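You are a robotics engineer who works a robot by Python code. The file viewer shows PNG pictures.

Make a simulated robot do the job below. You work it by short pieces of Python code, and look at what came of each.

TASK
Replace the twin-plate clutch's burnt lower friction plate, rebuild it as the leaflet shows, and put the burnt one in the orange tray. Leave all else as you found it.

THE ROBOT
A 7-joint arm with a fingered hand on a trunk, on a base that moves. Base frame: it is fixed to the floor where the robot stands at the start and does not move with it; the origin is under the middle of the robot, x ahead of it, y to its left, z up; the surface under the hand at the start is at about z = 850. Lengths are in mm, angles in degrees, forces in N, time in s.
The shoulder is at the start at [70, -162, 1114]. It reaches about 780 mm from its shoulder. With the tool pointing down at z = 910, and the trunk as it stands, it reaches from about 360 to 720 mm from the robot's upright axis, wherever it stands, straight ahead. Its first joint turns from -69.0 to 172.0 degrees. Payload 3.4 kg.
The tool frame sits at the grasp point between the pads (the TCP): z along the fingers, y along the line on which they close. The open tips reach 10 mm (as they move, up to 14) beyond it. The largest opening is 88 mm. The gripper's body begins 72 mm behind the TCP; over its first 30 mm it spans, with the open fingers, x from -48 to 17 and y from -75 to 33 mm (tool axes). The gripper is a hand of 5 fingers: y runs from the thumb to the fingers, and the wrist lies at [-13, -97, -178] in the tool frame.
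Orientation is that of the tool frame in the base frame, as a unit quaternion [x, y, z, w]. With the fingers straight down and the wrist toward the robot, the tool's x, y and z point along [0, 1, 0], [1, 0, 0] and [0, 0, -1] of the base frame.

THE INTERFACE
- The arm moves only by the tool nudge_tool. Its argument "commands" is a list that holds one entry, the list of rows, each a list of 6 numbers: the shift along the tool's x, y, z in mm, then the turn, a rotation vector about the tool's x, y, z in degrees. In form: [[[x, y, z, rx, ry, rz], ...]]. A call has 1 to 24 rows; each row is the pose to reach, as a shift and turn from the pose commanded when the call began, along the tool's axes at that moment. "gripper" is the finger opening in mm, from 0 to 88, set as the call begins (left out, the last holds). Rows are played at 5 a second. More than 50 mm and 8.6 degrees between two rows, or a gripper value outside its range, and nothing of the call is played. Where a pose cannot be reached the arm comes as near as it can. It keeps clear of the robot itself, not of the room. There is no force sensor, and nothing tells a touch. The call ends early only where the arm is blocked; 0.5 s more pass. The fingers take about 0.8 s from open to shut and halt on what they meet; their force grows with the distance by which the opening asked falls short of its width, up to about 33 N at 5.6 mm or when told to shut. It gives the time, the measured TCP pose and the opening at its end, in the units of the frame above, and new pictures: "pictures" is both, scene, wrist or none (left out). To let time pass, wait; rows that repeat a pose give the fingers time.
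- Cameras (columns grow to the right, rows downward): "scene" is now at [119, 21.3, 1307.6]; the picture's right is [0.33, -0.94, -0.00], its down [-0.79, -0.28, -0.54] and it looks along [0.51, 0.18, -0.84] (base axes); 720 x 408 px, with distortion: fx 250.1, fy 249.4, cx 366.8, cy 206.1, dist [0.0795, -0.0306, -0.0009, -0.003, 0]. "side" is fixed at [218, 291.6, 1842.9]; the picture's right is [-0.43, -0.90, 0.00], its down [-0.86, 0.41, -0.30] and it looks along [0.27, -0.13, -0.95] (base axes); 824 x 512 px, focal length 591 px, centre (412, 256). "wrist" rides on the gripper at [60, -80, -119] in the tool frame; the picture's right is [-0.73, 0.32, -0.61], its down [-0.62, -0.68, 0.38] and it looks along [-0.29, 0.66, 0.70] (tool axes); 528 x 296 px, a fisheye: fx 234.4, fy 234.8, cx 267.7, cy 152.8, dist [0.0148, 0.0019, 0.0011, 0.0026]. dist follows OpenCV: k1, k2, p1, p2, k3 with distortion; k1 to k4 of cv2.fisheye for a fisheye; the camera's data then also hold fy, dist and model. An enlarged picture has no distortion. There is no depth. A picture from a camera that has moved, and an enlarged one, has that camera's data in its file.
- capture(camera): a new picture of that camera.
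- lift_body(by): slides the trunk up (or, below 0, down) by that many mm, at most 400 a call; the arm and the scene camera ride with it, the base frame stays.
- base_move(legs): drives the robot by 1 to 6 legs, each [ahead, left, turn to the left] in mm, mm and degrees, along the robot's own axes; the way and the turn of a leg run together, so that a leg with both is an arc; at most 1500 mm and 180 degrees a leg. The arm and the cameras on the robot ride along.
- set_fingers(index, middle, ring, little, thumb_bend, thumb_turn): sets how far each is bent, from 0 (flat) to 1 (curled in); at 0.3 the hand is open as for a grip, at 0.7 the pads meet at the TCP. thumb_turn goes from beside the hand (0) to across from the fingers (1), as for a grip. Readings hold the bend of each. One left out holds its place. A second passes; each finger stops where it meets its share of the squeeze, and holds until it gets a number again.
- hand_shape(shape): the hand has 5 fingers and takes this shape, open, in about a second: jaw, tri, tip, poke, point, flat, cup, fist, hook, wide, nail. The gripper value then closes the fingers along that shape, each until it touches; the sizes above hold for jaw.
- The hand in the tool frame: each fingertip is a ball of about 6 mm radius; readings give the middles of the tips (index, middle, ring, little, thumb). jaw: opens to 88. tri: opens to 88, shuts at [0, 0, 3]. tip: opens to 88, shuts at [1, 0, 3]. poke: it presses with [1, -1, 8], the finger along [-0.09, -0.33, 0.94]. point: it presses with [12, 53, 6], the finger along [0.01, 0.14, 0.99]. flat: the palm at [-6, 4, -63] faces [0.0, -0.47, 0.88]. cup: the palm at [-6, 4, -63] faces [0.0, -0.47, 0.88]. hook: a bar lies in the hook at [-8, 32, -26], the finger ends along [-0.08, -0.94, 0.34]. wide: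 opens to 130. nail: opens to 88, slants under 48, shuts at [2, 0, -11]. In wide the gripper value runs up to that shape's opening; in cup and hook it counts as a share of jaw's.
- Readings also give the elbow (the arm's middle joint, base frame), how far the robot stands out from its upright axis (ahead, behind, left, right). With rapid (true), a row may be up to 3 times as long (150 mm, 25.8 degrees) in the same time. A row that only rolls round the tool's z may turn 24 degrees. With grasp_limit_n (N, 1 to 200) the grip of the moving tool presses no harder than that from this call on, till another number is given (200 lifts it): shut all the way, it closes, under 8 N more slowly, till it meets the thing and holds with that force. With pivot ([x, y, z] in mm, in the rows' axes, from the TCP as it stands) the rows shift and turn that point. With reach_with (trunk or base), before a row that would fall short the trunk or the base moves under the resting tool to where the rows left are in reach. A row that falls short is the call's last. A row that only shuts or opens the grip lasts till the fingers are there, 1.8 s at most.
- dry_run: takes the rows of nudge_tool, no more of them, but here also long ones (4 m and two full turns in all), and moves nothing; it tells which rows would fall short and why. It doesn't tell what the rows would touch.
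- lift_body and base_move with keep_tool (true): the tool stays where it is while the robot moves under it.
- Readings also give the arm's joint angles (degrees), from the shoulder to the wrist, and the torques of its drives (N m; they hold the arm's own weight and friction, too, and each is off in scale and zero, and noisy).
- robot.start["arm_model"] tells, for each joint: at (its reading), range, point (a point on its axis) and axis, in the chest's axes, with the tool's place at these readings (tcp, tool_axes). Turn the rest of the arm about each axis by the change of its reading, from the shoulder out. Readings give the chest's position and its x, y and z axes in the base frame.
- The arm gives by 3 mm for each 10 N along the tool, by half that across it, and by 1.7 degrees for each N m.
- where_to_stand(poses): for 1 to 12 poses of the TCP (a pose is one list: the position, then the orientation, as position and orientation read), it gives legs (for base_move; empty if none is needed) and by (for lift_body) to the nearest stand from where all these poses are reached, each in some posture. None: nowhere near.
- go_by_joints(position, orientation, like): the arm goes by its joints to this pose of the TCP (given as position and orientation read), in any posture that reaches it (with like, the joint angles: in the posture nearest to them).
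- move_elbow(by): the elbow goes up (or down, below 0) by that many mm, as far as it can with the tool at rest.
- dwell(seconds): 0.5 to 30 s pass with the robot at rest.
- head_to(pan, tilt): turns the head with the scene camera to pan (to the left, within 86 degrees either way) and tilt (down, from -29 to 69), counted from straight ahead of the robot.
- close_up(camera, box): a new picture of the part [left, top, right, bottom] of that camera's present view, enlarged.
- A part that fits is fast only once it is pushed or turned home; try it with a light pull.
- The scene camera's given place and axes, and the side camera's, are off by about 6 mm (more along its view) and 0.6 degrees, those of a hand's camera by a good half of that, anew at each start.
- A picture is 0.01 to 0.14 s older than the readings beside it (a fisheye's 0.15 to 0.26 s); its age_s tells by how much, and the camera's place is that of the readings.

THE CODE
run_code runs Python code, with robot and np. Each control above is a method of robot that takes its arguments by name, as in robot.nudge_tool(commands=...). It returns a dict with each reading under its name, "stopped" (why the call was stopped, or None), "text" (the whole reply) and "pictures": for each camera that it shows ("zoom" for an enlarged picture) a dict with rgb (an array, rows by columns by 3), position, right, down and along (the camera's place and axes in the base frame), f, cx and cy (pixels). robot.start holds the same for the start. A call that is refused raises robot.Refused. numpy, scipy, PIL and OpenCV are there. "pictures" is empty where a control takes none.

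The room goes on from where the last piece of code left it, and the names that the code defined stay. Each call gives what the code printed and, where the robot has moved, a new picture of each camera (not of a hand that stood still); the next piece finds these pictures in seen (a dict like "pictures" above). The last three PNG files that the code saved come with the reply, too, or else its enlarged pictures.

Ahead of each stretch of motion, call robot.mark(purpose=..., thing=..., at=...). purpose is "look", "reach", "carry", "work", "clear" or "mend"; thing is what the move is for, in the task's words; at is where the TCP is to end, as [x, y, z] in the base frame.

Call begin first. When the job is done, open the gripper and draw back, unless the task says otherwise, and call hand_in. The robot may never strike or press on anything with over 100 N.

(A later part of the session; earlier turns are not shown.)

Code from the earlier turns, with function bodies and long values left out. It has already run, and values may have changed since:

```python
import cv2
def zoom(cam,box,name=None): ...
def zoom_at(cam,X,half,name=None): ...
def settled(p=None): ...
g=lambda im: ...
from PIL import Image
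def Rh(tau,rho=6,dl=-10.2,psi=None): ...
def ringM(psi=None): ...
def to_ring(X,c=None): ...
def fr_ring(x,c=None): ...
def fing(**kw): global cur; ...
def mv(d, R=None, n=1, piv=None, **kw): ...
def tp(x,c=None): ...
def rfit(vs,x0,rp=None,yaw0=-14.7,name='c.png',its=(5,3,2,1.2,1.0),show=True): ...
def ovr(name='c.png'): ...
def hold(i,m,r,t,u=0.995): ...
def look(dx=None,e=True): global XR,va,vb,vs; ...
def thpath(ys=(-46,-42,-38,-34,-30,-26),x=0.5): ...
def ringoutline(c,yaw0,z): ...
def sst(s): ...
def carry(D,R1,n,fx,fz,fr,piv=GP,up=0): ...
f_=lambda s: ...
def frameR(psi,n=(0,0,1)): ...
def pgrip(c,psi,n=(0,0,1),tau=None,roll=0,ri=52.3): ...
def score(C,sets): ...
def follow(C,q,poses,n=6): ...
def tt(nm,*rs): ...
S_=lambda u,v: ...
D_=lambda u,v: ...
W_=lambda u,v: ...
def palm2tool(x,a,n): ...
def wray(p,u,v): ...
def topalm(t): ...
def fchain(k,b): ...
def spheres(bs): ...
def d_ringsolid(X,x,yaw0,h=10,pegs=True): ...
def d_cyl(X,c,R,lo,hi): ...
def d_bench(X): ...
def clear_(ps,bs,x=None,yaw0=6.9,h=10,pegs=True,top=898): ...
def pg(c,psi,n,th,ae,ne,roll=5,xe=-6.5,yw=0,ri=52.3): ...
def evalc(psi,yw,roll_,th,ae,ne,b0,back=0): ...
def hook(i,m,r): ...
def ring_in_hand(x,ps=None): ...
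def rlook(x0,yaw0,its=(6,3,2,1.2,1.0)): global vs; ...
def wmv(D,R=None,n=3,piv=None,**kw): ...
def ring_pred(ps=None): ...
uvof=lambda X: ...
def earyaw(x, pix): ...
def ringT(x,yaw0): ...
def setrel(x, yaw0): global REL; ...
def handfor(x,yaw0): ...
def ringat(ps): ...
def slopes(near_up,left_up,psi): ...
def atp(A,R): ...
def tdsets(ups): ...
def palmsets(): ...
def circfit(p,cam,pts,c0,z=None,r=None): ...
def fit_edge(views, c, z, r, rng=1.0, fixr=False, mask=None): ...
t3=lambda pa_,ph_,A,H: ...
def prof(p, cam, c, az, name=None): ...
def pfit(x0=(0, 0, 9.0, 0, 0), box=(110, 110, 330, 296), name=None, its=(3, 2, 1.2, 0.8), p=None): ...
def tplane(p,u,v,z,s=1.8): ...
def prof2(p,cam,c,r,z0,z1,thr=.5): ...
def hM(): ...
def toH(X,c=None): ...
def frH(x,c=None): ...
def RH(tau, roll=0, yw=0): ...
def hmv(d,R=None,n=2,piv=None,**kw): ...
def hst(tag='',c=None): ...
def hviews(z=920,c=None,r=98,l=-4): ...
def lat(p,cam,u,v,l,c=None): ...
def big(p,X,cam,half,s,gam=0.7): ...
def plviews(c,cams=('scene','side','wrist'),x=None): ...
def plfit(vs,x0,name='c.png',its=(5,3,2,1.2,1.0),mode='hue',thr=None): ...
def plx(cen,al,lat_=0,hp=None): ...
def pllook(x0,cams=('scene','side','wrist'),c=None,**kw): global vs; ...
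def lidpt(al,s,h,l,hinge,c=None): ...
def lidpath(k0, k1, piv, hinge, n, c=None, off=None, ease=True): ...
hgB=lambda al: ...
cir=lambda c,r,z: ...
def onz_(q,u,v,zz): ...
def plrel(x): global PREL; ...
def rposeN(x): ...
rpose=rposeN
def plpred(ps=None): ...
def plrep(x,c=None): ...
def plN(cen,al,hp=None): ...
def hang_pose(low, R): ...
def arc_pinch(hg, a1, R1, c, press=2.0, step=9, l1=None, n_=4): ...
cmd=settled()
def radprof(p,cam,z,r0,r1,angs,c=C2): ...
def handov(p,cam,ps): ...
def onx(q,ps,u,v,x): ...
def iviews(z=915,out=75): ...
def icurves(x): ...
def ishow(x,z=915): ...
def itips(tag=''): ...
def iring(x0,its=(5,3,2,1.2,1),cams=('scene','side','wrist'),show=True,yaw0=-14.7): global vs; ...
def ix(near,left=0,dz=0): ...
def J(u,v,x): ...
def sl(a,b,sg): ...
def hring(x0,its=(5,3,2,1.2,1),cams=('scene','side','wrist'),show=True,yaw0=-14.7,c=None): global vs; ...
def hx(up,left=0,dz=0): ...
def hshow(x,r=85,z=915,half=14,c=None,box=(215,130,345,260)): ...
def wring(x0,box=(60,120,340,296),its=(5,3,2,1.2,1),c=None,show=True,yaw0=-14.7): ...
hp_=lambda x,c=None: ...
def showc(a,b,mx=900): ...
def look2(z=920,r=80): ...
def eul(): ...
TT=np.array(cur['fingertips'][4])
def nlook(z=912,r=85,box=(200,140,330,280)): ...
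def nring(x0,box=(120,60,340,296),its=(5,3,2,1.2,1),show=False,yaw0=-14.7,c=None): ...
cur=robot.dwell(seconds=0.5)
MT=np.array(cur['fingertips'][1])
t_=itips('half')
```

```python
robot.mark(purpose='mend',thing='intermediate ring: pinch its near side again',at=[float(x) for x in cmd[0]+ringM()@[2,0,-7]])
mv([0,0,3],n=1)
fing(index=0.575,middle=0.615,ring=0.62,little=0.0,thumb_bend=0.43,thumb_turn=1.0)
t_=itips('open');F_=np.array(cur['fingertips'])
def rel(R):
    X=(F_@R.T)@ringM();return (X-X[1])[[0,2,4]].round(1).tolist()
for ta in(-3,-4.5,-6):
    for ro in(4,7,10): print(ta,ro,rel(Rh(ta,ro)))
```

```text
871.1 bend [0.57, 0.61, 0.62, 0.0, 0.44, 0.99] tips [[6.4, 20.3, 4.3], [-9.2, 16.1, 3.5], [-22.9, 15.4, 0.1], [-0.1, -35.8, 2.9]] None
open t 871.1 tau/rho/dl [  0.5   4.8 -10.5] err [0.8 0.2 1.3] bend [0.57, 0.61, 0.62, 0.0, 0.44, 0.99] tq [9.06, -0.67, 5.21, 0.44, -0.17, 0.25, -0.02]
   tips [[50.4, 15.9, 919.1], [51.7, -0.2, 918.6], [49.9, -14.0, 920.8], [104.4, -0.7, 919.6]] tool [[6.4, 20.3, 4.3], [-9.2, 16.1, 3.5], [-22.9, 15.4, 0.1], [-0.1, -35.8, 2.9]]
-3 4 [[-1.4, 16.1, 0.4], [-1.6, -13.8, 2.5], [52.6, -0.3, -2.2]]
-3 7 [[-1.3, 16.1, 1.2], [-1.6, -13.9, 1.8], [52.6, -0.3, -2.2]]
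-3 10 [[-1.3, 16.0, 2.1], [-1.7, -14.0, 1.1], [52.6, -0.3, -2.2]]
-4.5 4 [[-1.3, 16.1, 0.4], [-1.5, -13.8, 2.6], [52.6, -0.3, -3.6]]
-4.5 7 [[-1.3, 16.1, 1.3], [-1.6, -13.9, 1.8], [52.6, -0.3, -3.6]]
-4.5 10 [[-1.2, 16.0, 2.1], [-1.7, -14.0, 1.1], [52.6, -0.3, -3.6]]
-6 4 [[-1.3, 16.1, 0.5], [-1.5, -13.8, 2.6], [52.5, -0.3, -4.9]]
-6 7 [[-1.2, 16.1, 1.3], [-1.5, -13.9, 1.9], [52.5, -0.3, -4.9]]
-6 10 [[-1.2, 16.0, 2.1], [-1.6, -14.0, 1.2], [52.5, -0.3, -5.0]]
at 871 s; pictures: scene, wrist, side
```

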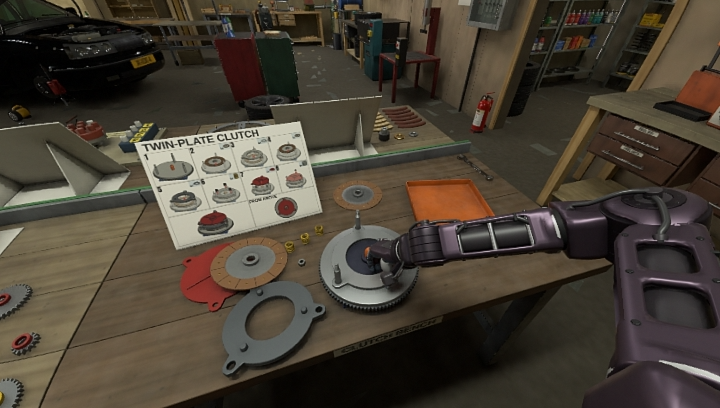

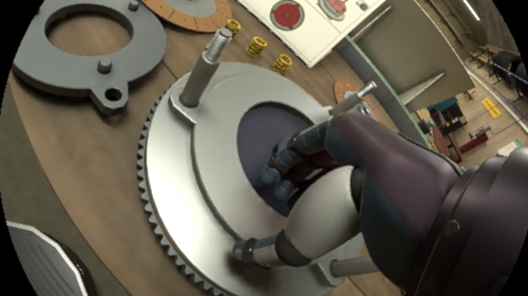

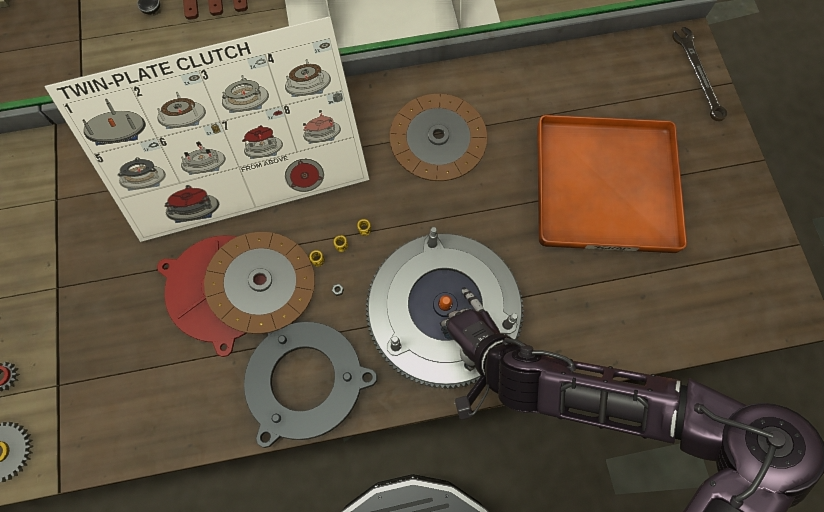

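```python
MT=F_[1].copy()
mv([51.0-t_[1,0],-t_[1,1],911.5-t_[1,2]],Rh(-4.0,7.0),n=3,piv=MT);t_=itips('near')
mv([(51.5-t_[1,0])*.7,-t_[1,1]*.5,906.8-t_[1,2]],n=2);t_=itips('down')
assert t_[1,2]<910 and t_[4,2]<907.5
mv([4,0,0],n=2);t_=itips('wall')
fing(thumb_bend=0.95,thumb_turn=1.0)
mv([7,0,0],n=2);t_=itips('pinch');XW=nring(ix(0));va,vb=nlook()
```

```text
near t 872.2 tau/rho/dl [ -4.    6.9 -10.5] err [-0.  -0.5  2.9] bend [0.57, 0.61, 0.62, 0.0, 0.43, 0.99] tq [8.58, 0.07, 5.37, 0.65, -0.19, 0.19, -0.01]
   tips [[48.9, 15.4, 914.3], [50.1, -0.7, 913.0], [48.5, -14.6, 914.9], [102.7, -1.2, 909.9]] tool [[6.4, 20.3, 4.3], [-9.2, 16.1, 3.5], [-22.9, 15.4, 0.1], [-0.1, -35.8, 2.9]]
down t 872.9 tau/rho/dl [ -4.    7.  -10.4] err [0.6 0.  1.3] bend [0.57, 0.61, 0.62, 0.0, 0.43, 0.99] tq [8.08, -0.03, 4.98, 0.77, -0.24, 0.11, 0.01]
   tips [[50.5, 16.3, 906.5], [51.8, 0.2, 905.2], [50.1, -13.7, 907.1], [104.4, -0.3, 902.1]] tool [[6.4, 20.3, 4.3], [-9.2, 16.1, 3.5], [-22.9, 15.4, 0.1], [-0.1, -35.8, 2.9]]
wall t 873.8 tau/rho/dl [ -4.2   6.9 -10.5] err [-0.9 -0.1  2.8] bend [0.56, 0.6, 0.61, 0.0, 0.43, 0.99] tq [6.93, 0.16, 3.79, 1.08, 0.17, 0.12, -0.04]
   tips [[51.7, 14.3, 908.4], [54.8, 0.9, 905.9], [51.8, -14.4, 908.7], [106.8, -0.5, 903.5]] tool [[4.4, 21.3, 3.8], [-8.3, 15.6, 4.5], [-23.5, 16.1, 0.1], [-0.1, -35.8, 2.9]]
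875.0 bend [0.54, 0.58, 0.59, 0.0, 0.59, 1.0] tips [[5.2, 21.8, 4.1], [-8.7, 18.0, 4.2], [-23.3, 16.5, 2.0], [-1.2, -21.4, 2.8]] None
pinch t 875.7 tau/rho/dl [ -4.5   6.7 -10.2] err [-2.3 -0.3  3.5] bend [0.53, 0.56, 0.58, 0.0, 0.6, 1.0] tq [5.4, -0.5, 3.08, 2.52, 0.55, 0.46, 0.05]
   tips [[54.6, 15.5, 909.3], [56.2, 1.0, 906.6], [53.9, -15.1, 907.6], [97.0, 1.3, 905.5]] tool [[5.3, 24.1, 4.1], [-8.8, 19.7, 4.9], [-24.9, 19.2, 2.2], [-1.0, -20.3, 2.9]]
 wrist: c [  4.4  -0.9 903.9] near up 0.7 left up -0.6 263 0.12 tips r,h [[53.5, 4.9], [52.5, 2.0], [52.2, 2.8], [93.3, 0.3]]
at 876 s; pictures: scene, wrist, side, a.png, b.png
```

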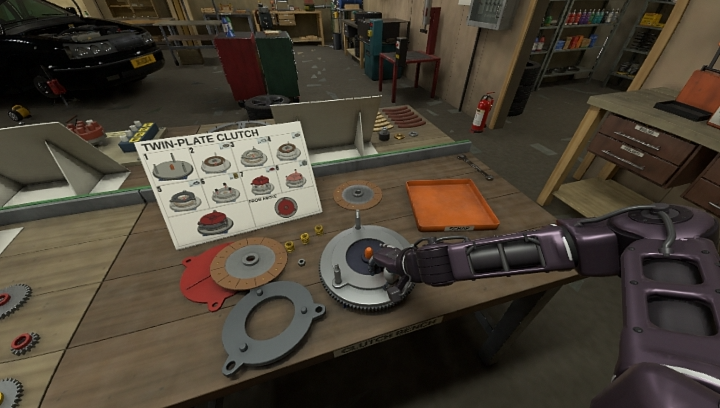

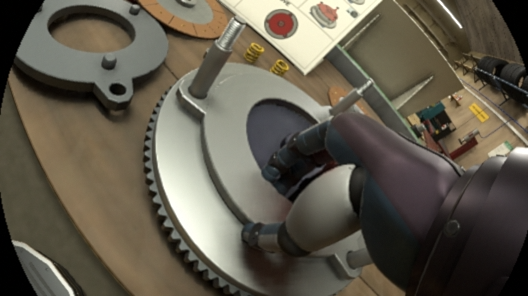

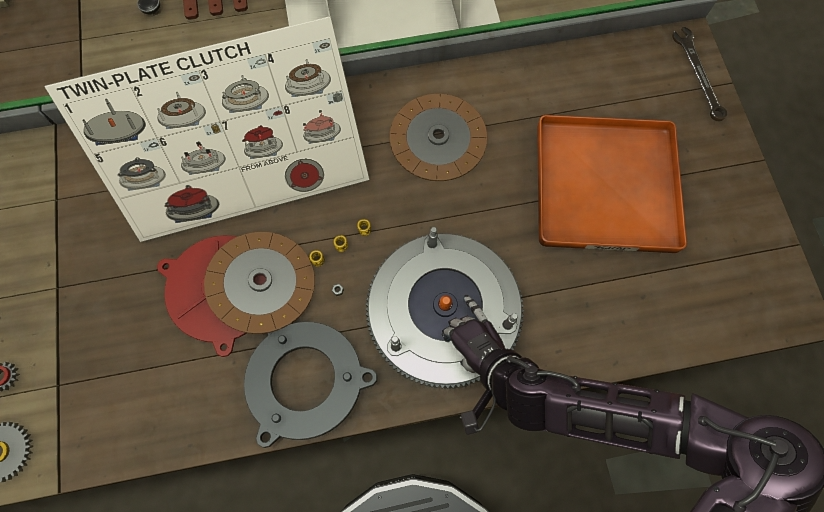

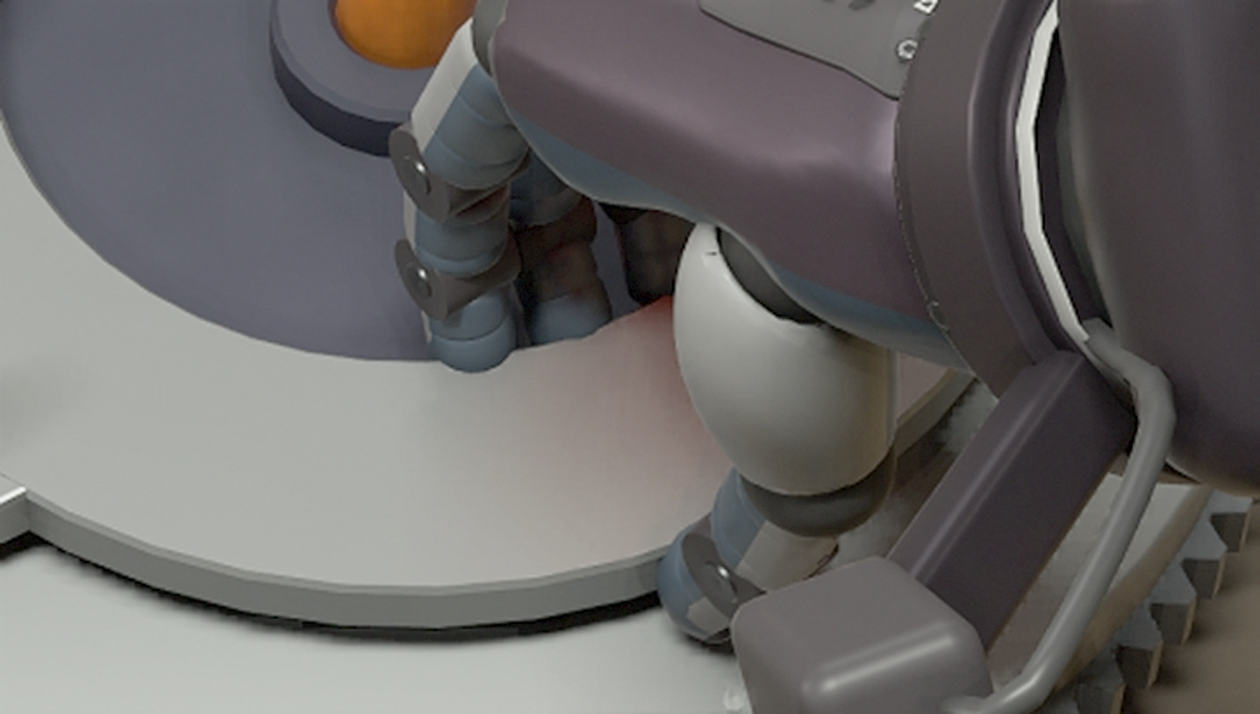

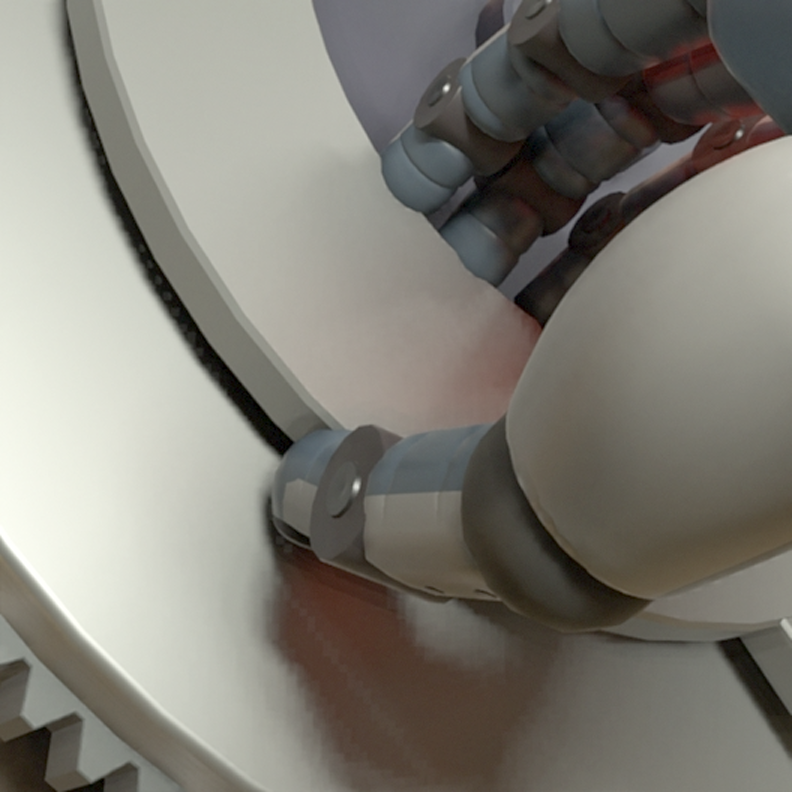

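```python
robot.mark(purpose='work',thing='intermediate ring: raise its near side and get the fingers under its inner edge',at=[float(x) for x in cmd[0]+[0,0,16]])
mv([-1,0,-1.5],Rh(-3.5,4.5),n=2,piv=[-9,19.7,5])
mv([-1,0,6.0],Rh(-3.5+2.2,4.5),n=4,piv=tp([-91,0,903.5]));t_=itips('half')
XI=iring(ix(2.0),cams=('scene','side'),its=(7,4,2,1.2,1),show=False);XW=nring(XI,its=(5,3,2,1.2,1));va,vb=nlook()
```

```text
half t 877.7 tau/rho/dl [ -1.4   4.7 -10.3] err [ 0.9  0.3 -1.9] bend [0.53, 0.55, 0.58, 0.0, 0.6, 1.0] tq [11.83, -1.14, 7.76, 0.73, -0.51, 0.67, 0.03]
   tips [[55.7, 16.2, 913.3], [58.1, 2.3, 909.6], [55.1, -14.4, 912.7], [98.8, 3.1, 912.3]] tool [[5.3, 24.1, 4.1], [-8.2, 19.1, 6.5], [-24.9, 19.2, 2.2], [0.1, -20.6, 2.9]]
 ring c [  0.2   1.2 905.2] near up 2.1 left up -0.4 756 0.17 tips r,h [[57.8, 6.1], [58.1, 2.3], [57.4, 5.3], [98.8, 3.4]]
 wrist: c [  4.9  -0.  907.3] near up 2.8 left up -0.7 249 0.15 tips r,h [[53.1, 3.6], [52.9, -0.3], [52.1, 2.7], [93.6, 0.3]]
at 878 s; pictures: scene, wrist, side, a.png, b.png
```

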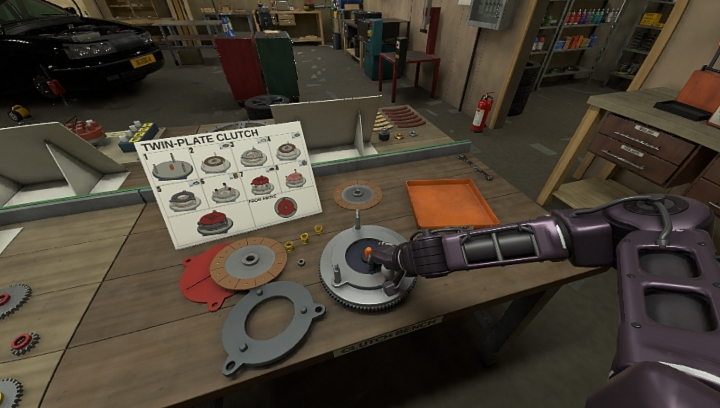

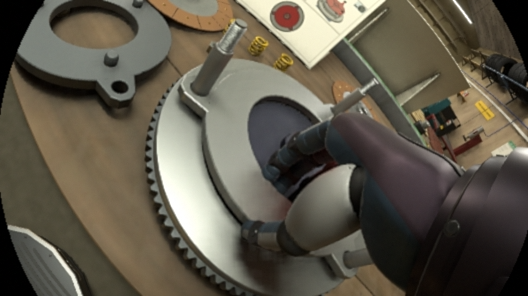

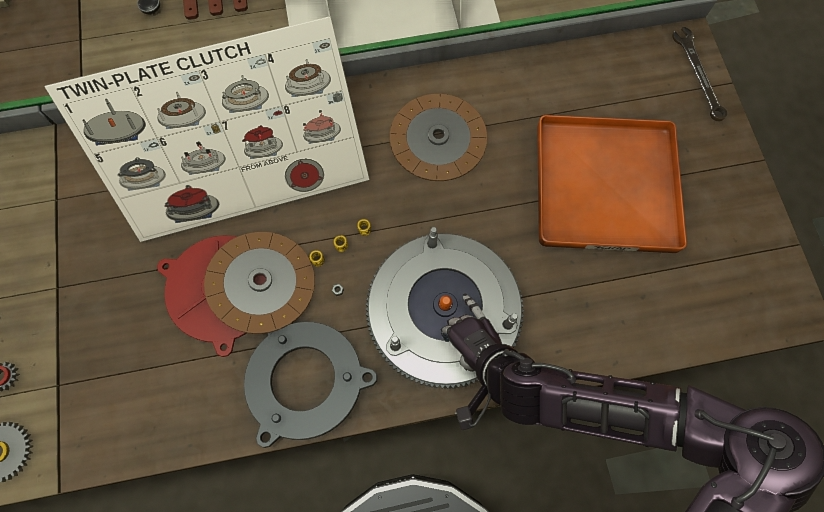

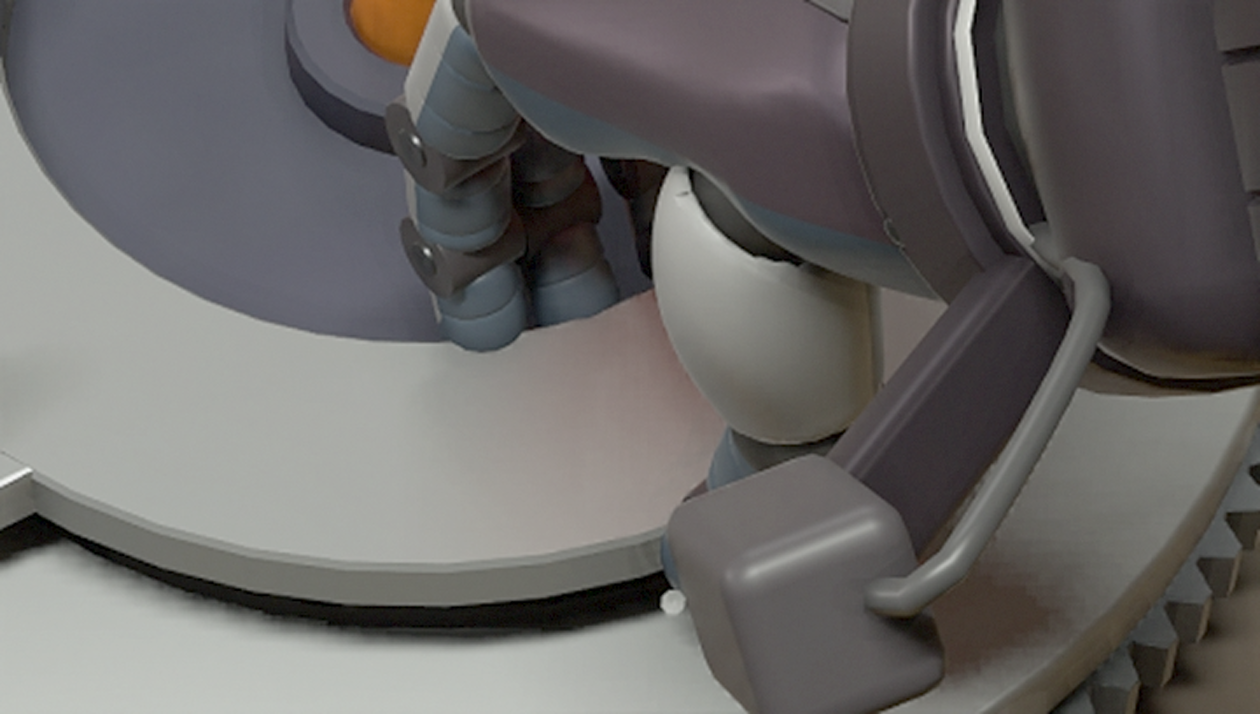

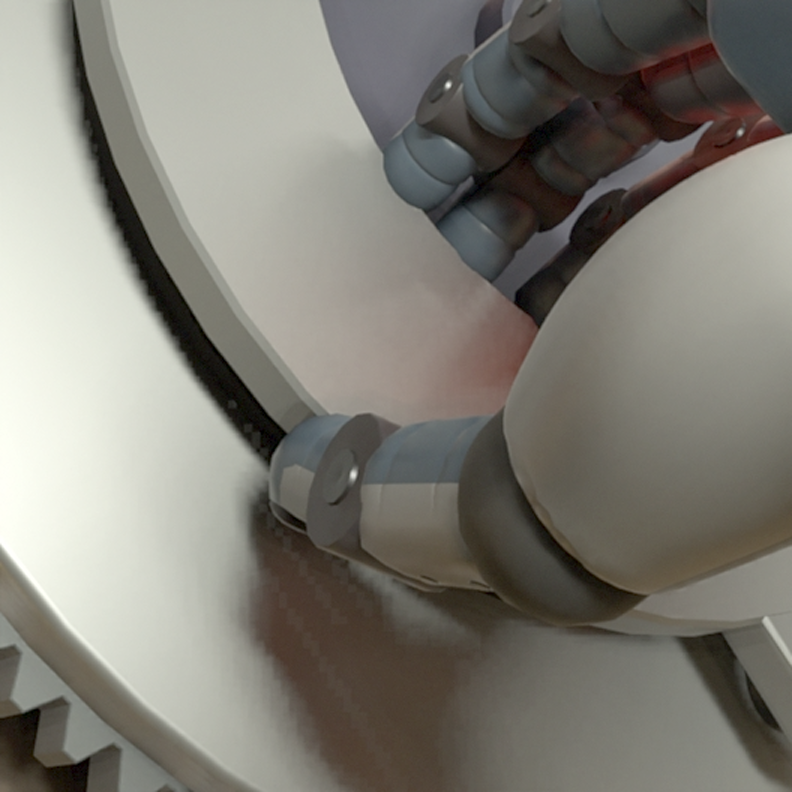

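```python
mv([0,0,0.3],Rh(-1.3+2.1,4.5),n=3,piv=tp([-91,0,903.5]));t_=itips('up')
XI=iring(ix(4.2),cams=('scene','side'),its=(7,4,2,1.2,1),show=False);XW=nring(XI,its=(5,3,2,1.2,1));va,vb=nlook(918)
```

```text
up t 878.6 tau/rho/dl [  1.    4.5 -10.1] err [ 0.7 -0.5 -1.1] bend [0.53, 0.55, 0.57, 0.0, 0.6, 1.0] tq [12.13, -2.0, 7.99, 1.01, -0.5, 0.95, 0.06]
   tips [[55.0, 15.3, 919.5], [57.6, 1.4, 916.1], [54.5, -15.4, 919.0], [98.0, 2.3, 920.5]] tool [[5.3, 24.1, 4.1], [-8.2, 19.1, 6.5], [-24.9, 19.2, 2.2], [0.1, -20.6, 2.9]]
 ring c [  0.3   1.2 909.9] near up 4.3 left up -0.4 787 0.19 tips r,h [[57.0, 5.6], [57.5, 1.9], [57.2, 4.9], [98.2, 3.2]]
 wrist: c [  4.4  -0.6 911.1] near up 5.6 left up -0.6 256 0.2 tips r,h [[52.8, 3.6], [52.6, -0.3], [51.8, 2.7], [93.3, 0.1]]
at 879 s; pictures: scene, wrist, side, a.png, b.png
```

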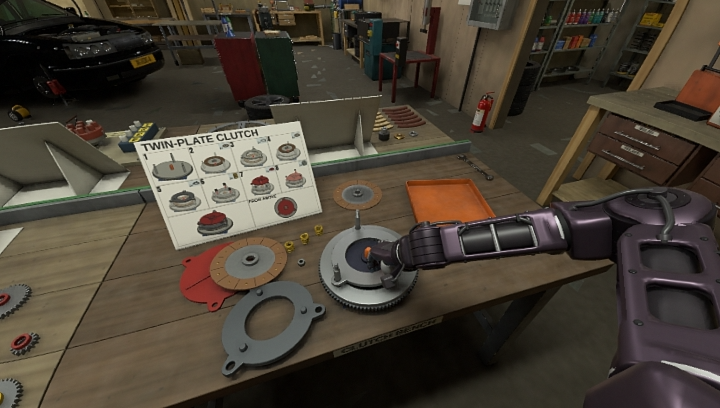

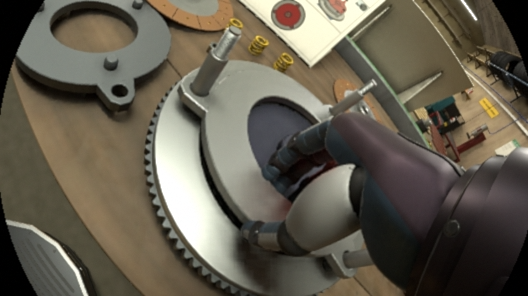

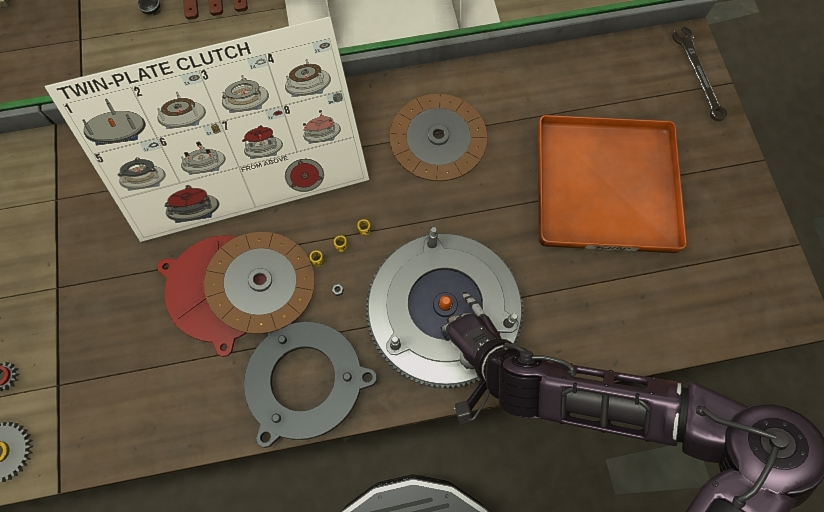

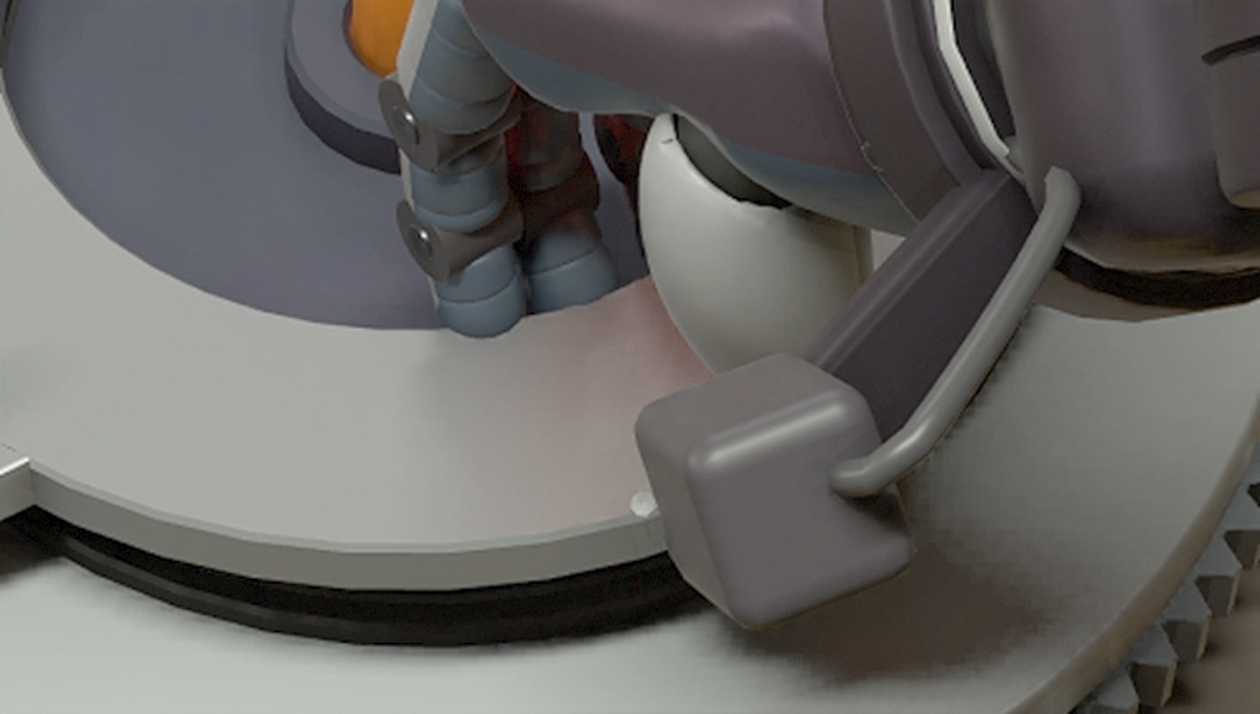

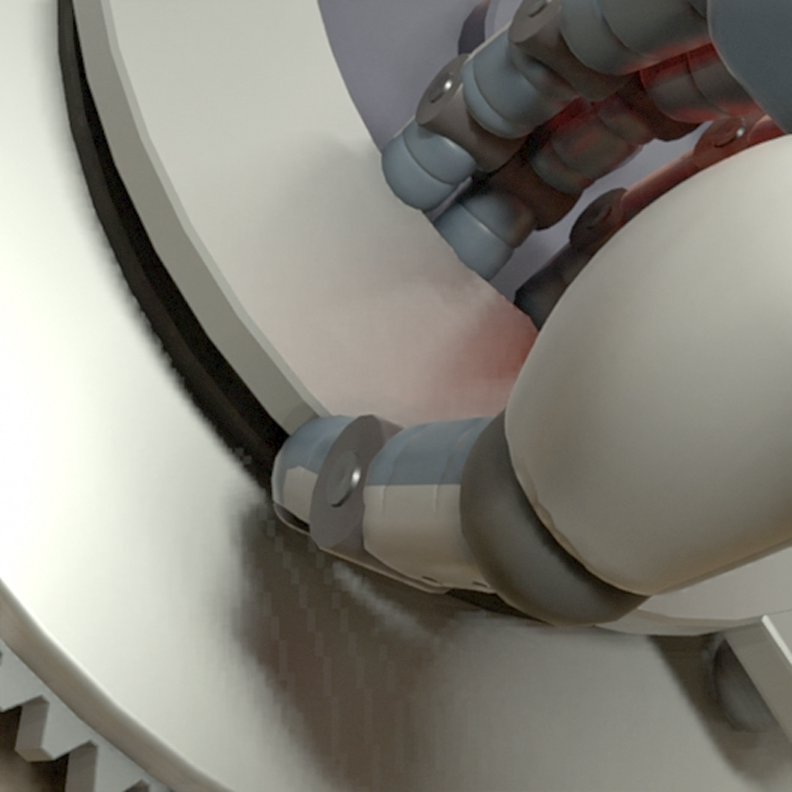

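```python
mv([-19.5,0,0],n=4);t_=itips('thumb holds')
assert cur['bend'][4]<0.7
TT=np.array(cur['fingertips'][4])
dz=t_[1,2]-907.3;da=np.degrees(dz/(t_[4,0]-t_[1,0]));da=min(da,14);print(da)
mv([0,0,0.5],Rh(0.8+da,5.5),n=4,piv=TT);t_=itips('pitched')
XI=iring(ix(4.2),cams=('scene','side'),its=(7,4,2,1.2,1),show=False);XW=nring(XI,its=(5,3,2,1.2,1));va,vb=nlook(918)
```

```text
thumb holds t 879.9 tau/rho/dl [  1.4   4.6 -10.3] err [11.1  1.6 -0.2] bend [0.61, 0.62, 0.68, 0.0, 0.55, 1.0] tq [17.78, -2.03, 12.39, -5.28, -3.09, 0.95, -0.05]
   tips [[54.2, 16.2, 920.5], [54.1, 2.2, 918.9], [56.0, -13.3, 923.0], [96.5, 3.2, 920.7]] tool [[5.6, 15.8, 4.0], [-8.3, 13.4, 4.5], [-22.8, 8.7, -0.8], [0.3, -28.2, 3.8]]
14
pitched t 881.1 tau/rho/dl [ 14.6   5.5 -10.1] err [10.   0.8  1.4] bend [0.62, 0.63, 0.68, 0.0, 0.55, 1.0] tq [17.69, -1.27, 11.13, -5.85, -2.66, 2.07, 0.04]
   tips [[54.9, 14.6, 914.4], [55.3, 2.0, 911.9], [54.0, -12.8, 915.0], [96.5, 1.3, 922.3]] tool [[5.1, 14.5, 2.5], [-7.5, 12.5, 3.8], [-21.8, 10.4, -0.9], [-0.8, -29.5, 4.0]]
 ring c [  0.    1.  909.8] near up 4.4 left up -0.3 842 0.19 tips r,h [[56.7, 0.5], [55.2, -2.1], [55.9, 1.0], [97.1, 5.2]]
 wrist: c [  2.   -2.1 910. ] near up 5.5 left up -0.6 212 0.15 tips r,h [[54.6, -0.5], [52.5, -3.1], [52.8, -0.1], [94.5, 3.3]]
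at 881 s; pictures: scene, wrist, side, a.png, b.png
```

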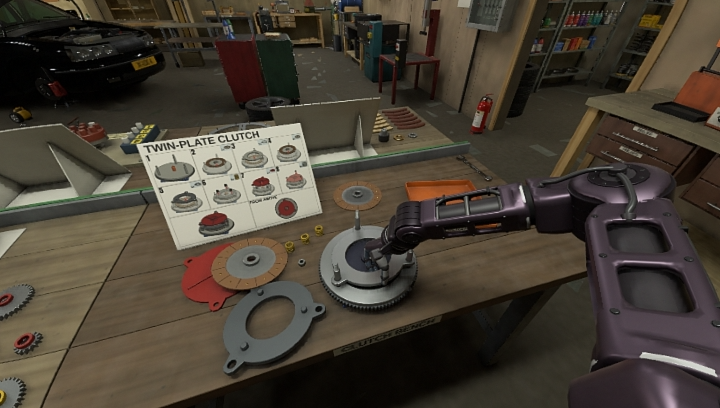

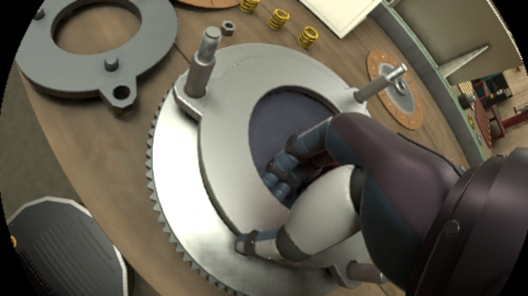

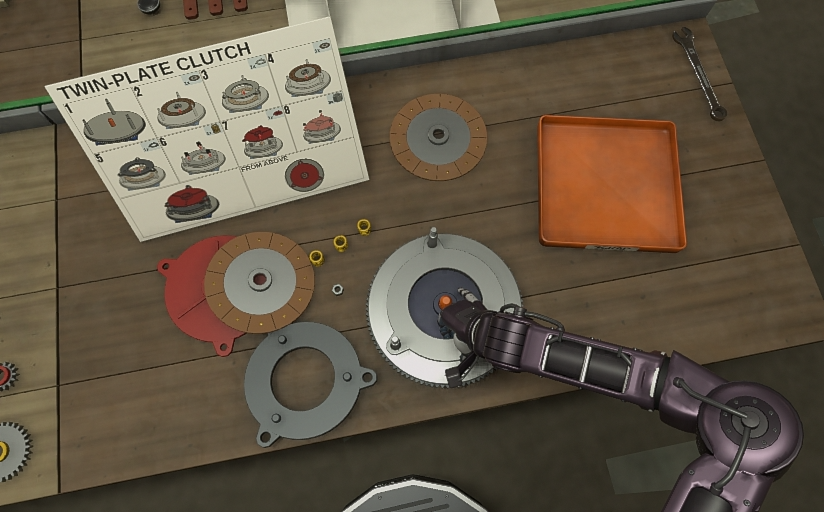

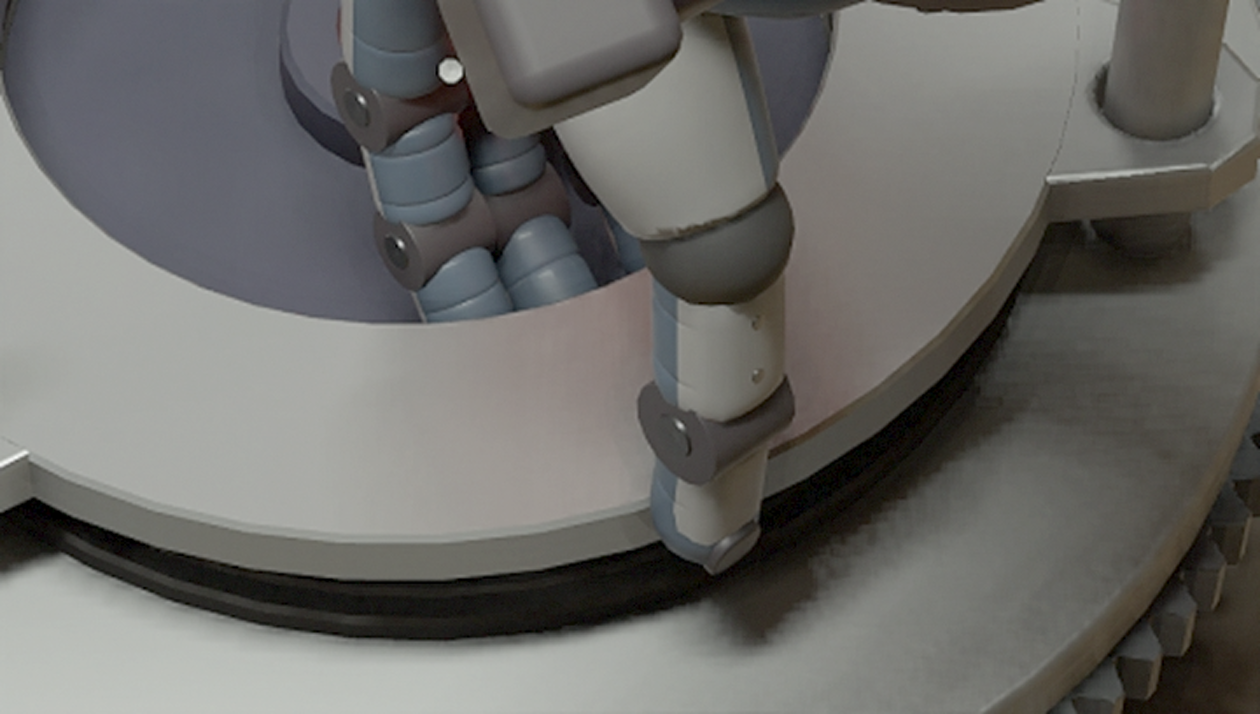

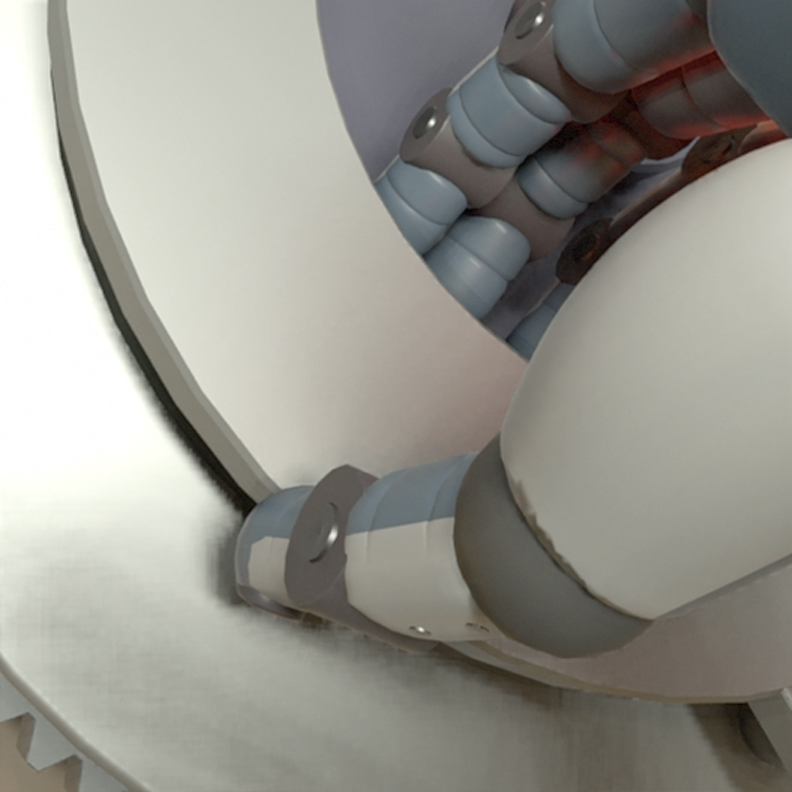

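```python
TT=np.array(cur['fingertips'][4])
mv([-1.5,0,-1.5],Rh(19.5,5.5),n=3,piv=TT);t_=itips('low')
assert cur['bend'][4]<0.7 and t_[1,2]<909.5
fing(index=0.72,middle=0.735,ring=0.75,thumb_turn=1.0)
t_=itips('under')
XI=iring(ix(4.4),cams=('scene','side'),its=(7,4,2,1.2,1),show=False);XW=nring(XI,its=(5,3,2,1.2,1));va,vb=nlook(918)
```

```text
low t 882.0 tau/rho/dl [ 19.4   5.4 -10.2] err [11.5  1.5  3.3] bend [0.61, 0.63, 0.68, 0.0, 0.55, 1.0] tq [16.96, -1.99, 10.16, -6.9, -2.71, 2.34, -0.03]
   tips [[55.8, 15.3, 911.4], [56.3, 2.7, 908.9], [54.8, -12.1, 911.9], [97.0, 0.9, 922.8]] tool [[5.1, 14.5, 2.5], [-7.5, 12.5, 3.8], [-21.8, 10.4, -0.9], [-1.7, -30.1, 4.1]]
882.9 bend [0.64, 0.7, 0.72, 0.0, 0.44, 0.99] tips [[6.7, 10.5, 3.7], [-5.4, 6.2, 2.8], [-22.6, 5.8, -3.7], [0.8, -34.1, 4.0]] None
under t 882.9 tau/rho/dl [ 19.5   5.3 -10.3] err [6.4 0.7 1. ] bend [0.64, 0.7, 0.72, 0.0, 0.44, 0.99] tq [16.6, -1.98, 9.78, -4.32, -1.68, 1.72, -0.03]
   tips [[54.9, 15.5, 909.5], [57.0, 2.8, 909.9], [52.9, -14.7, 913.6], [95.9, 1.8, 922.3]] tool [[6.7, 10.5, 3.7], [-5.4, 6.2, 2.8], [-22.6, 5.8, -3.7], [0.8, -34.1, 4.0]]
 ring c [  0.1   1.  909.9] near up 4.3 left up -0.3 845 0.19 tips r,h [[56.5, -4.5], [56.7, -4.3], [55.2, -0.3], [96.4, 5.1]]
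 wrist: c [ -0.1  -1.5 909.4] near up 4.6 left up -0.1 205 0.16 tips r,h [[57.2, -3.9], [57.0, -3.7], [54.8, 0.3], [96.6, 5.5]]
at 883 s; pictures: scene, wrist, side, a.png, b.png
```

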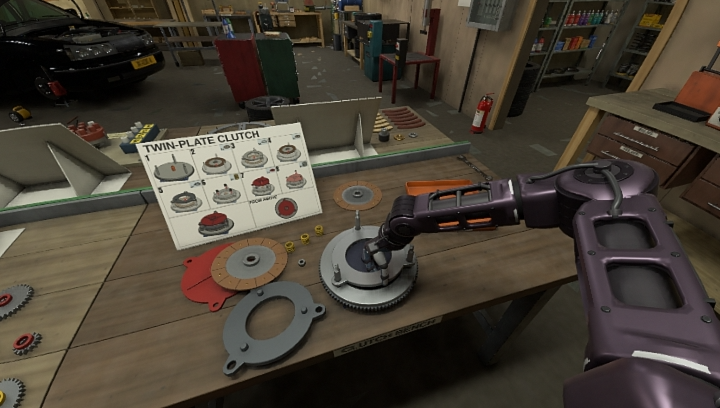

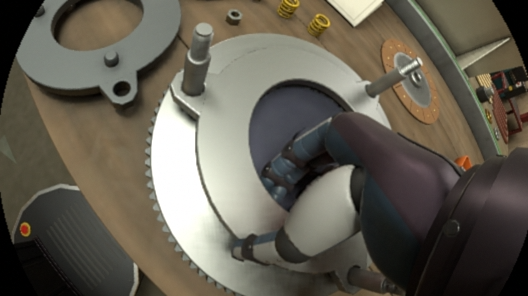

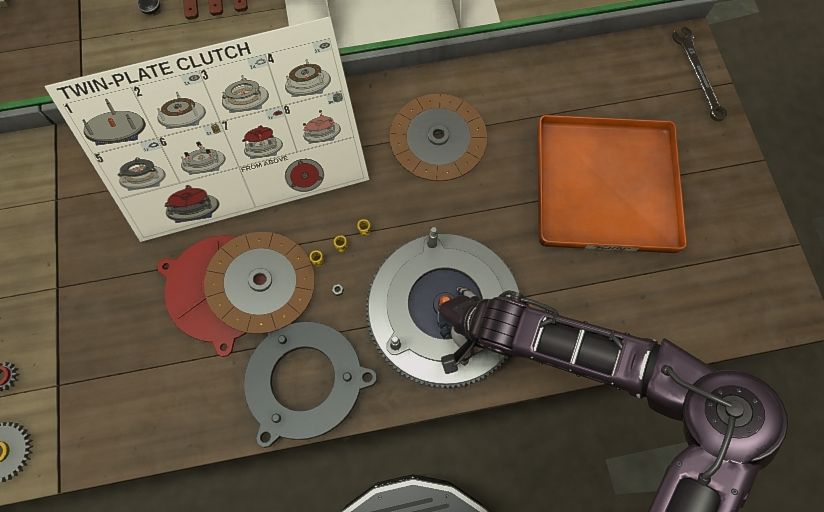

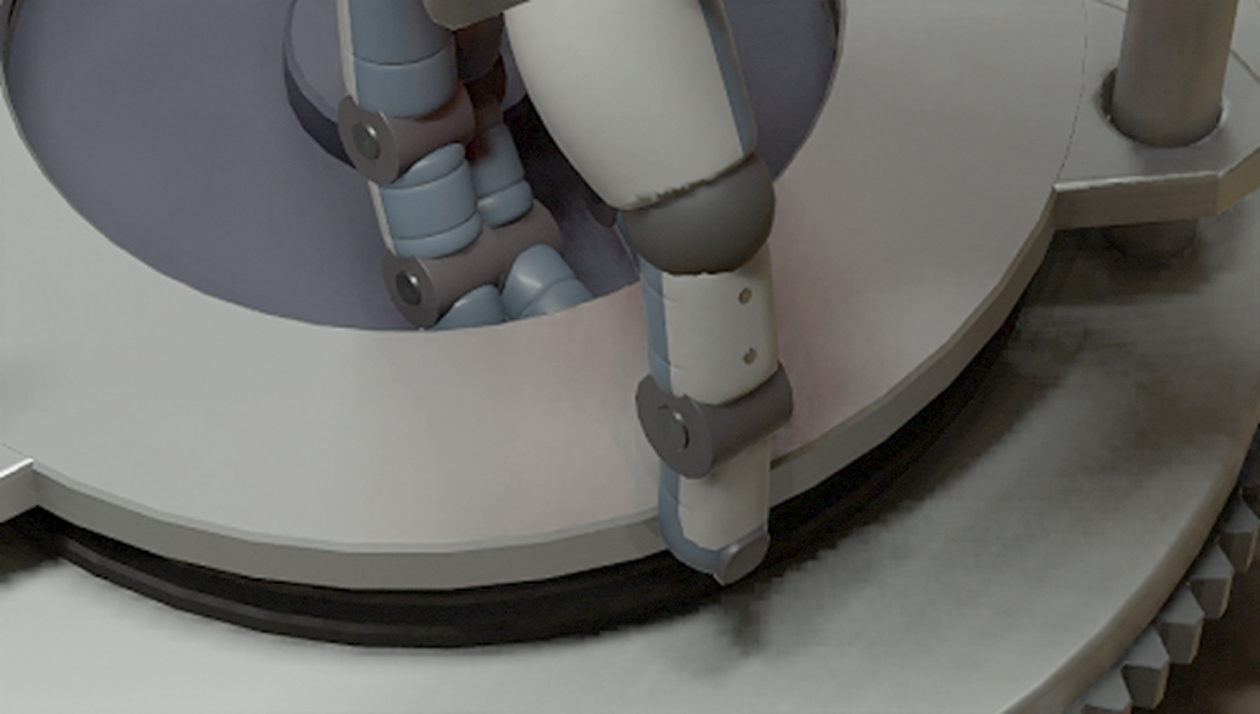

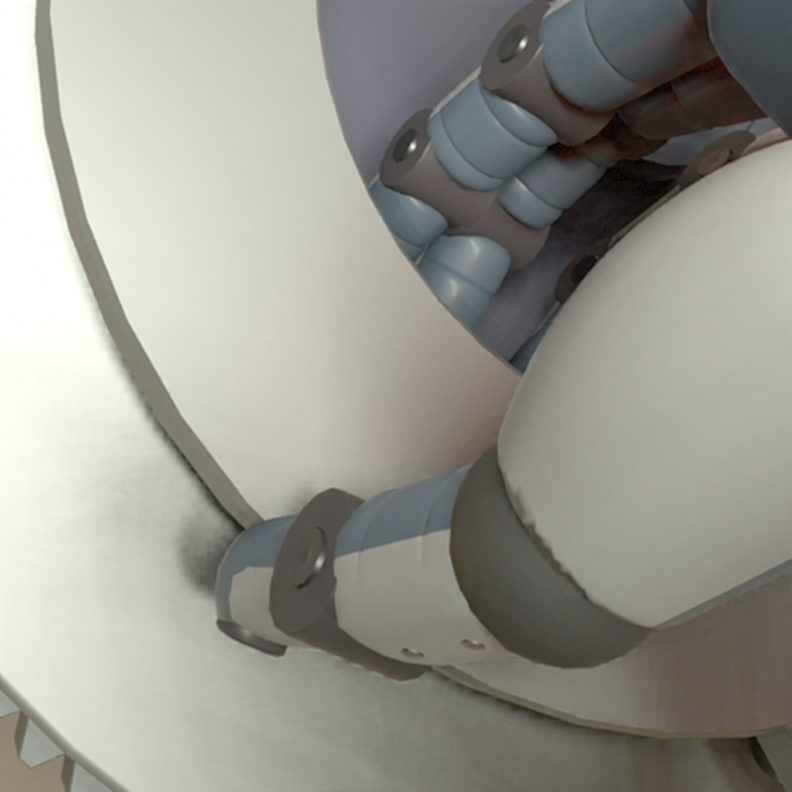

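```python
mv([9,0,1.2],Rh(19.5,7.5),n=3,piv=[0,8,3]);t_=itips('deeper')
XI=iring(XI,cams=('scene','side'),its=(5,3,2,1.2,1),show=False);XW=nring(XI,its=(5,3,2,1.2,1));va,vb=nlook(918)
```

```text
deeper t 883.8 tau/rho/dl [ 19.4   7.2 -10.2] err [0.4 0.2 0.4] bend [0.61, 0.69, 0.71, 0.0, 0.46, 1.0] tq [13.89, -0.26, 7.59, -0.93, -0.31, 0.63, 0.07]
   tips [[57.1, 15.8, 908.6], [57.7, 1.4, 910.3], [55.6, -15.8, 912.2], [96.6, 1.0, 922.1]] tool [[7.2, 11.9, 5.1], [-6.5, 8.3, 1.9], [-23.2, 6.7, -2.7], [0.1, -31.8, 3.6]]
 ring c [ -0.1   1.1 909.5] near up 4.3 left up -0.0 845 0.19 tips r,h [[58.8, -5.2], [57.7, -3.5], [58.2, -1.5], [97.4, 5.4]]
 wrist: c [  1.7  -1.9 908.6] near up 4.0 left up 1.0 201 0.14 tips r,h [[58.1, -4.1], [56.2, -2.2], [55.9, 0.1], [95.8, 6.8]]
at 884 s; pictures: scene, wrist, side, a.png, b.png
```

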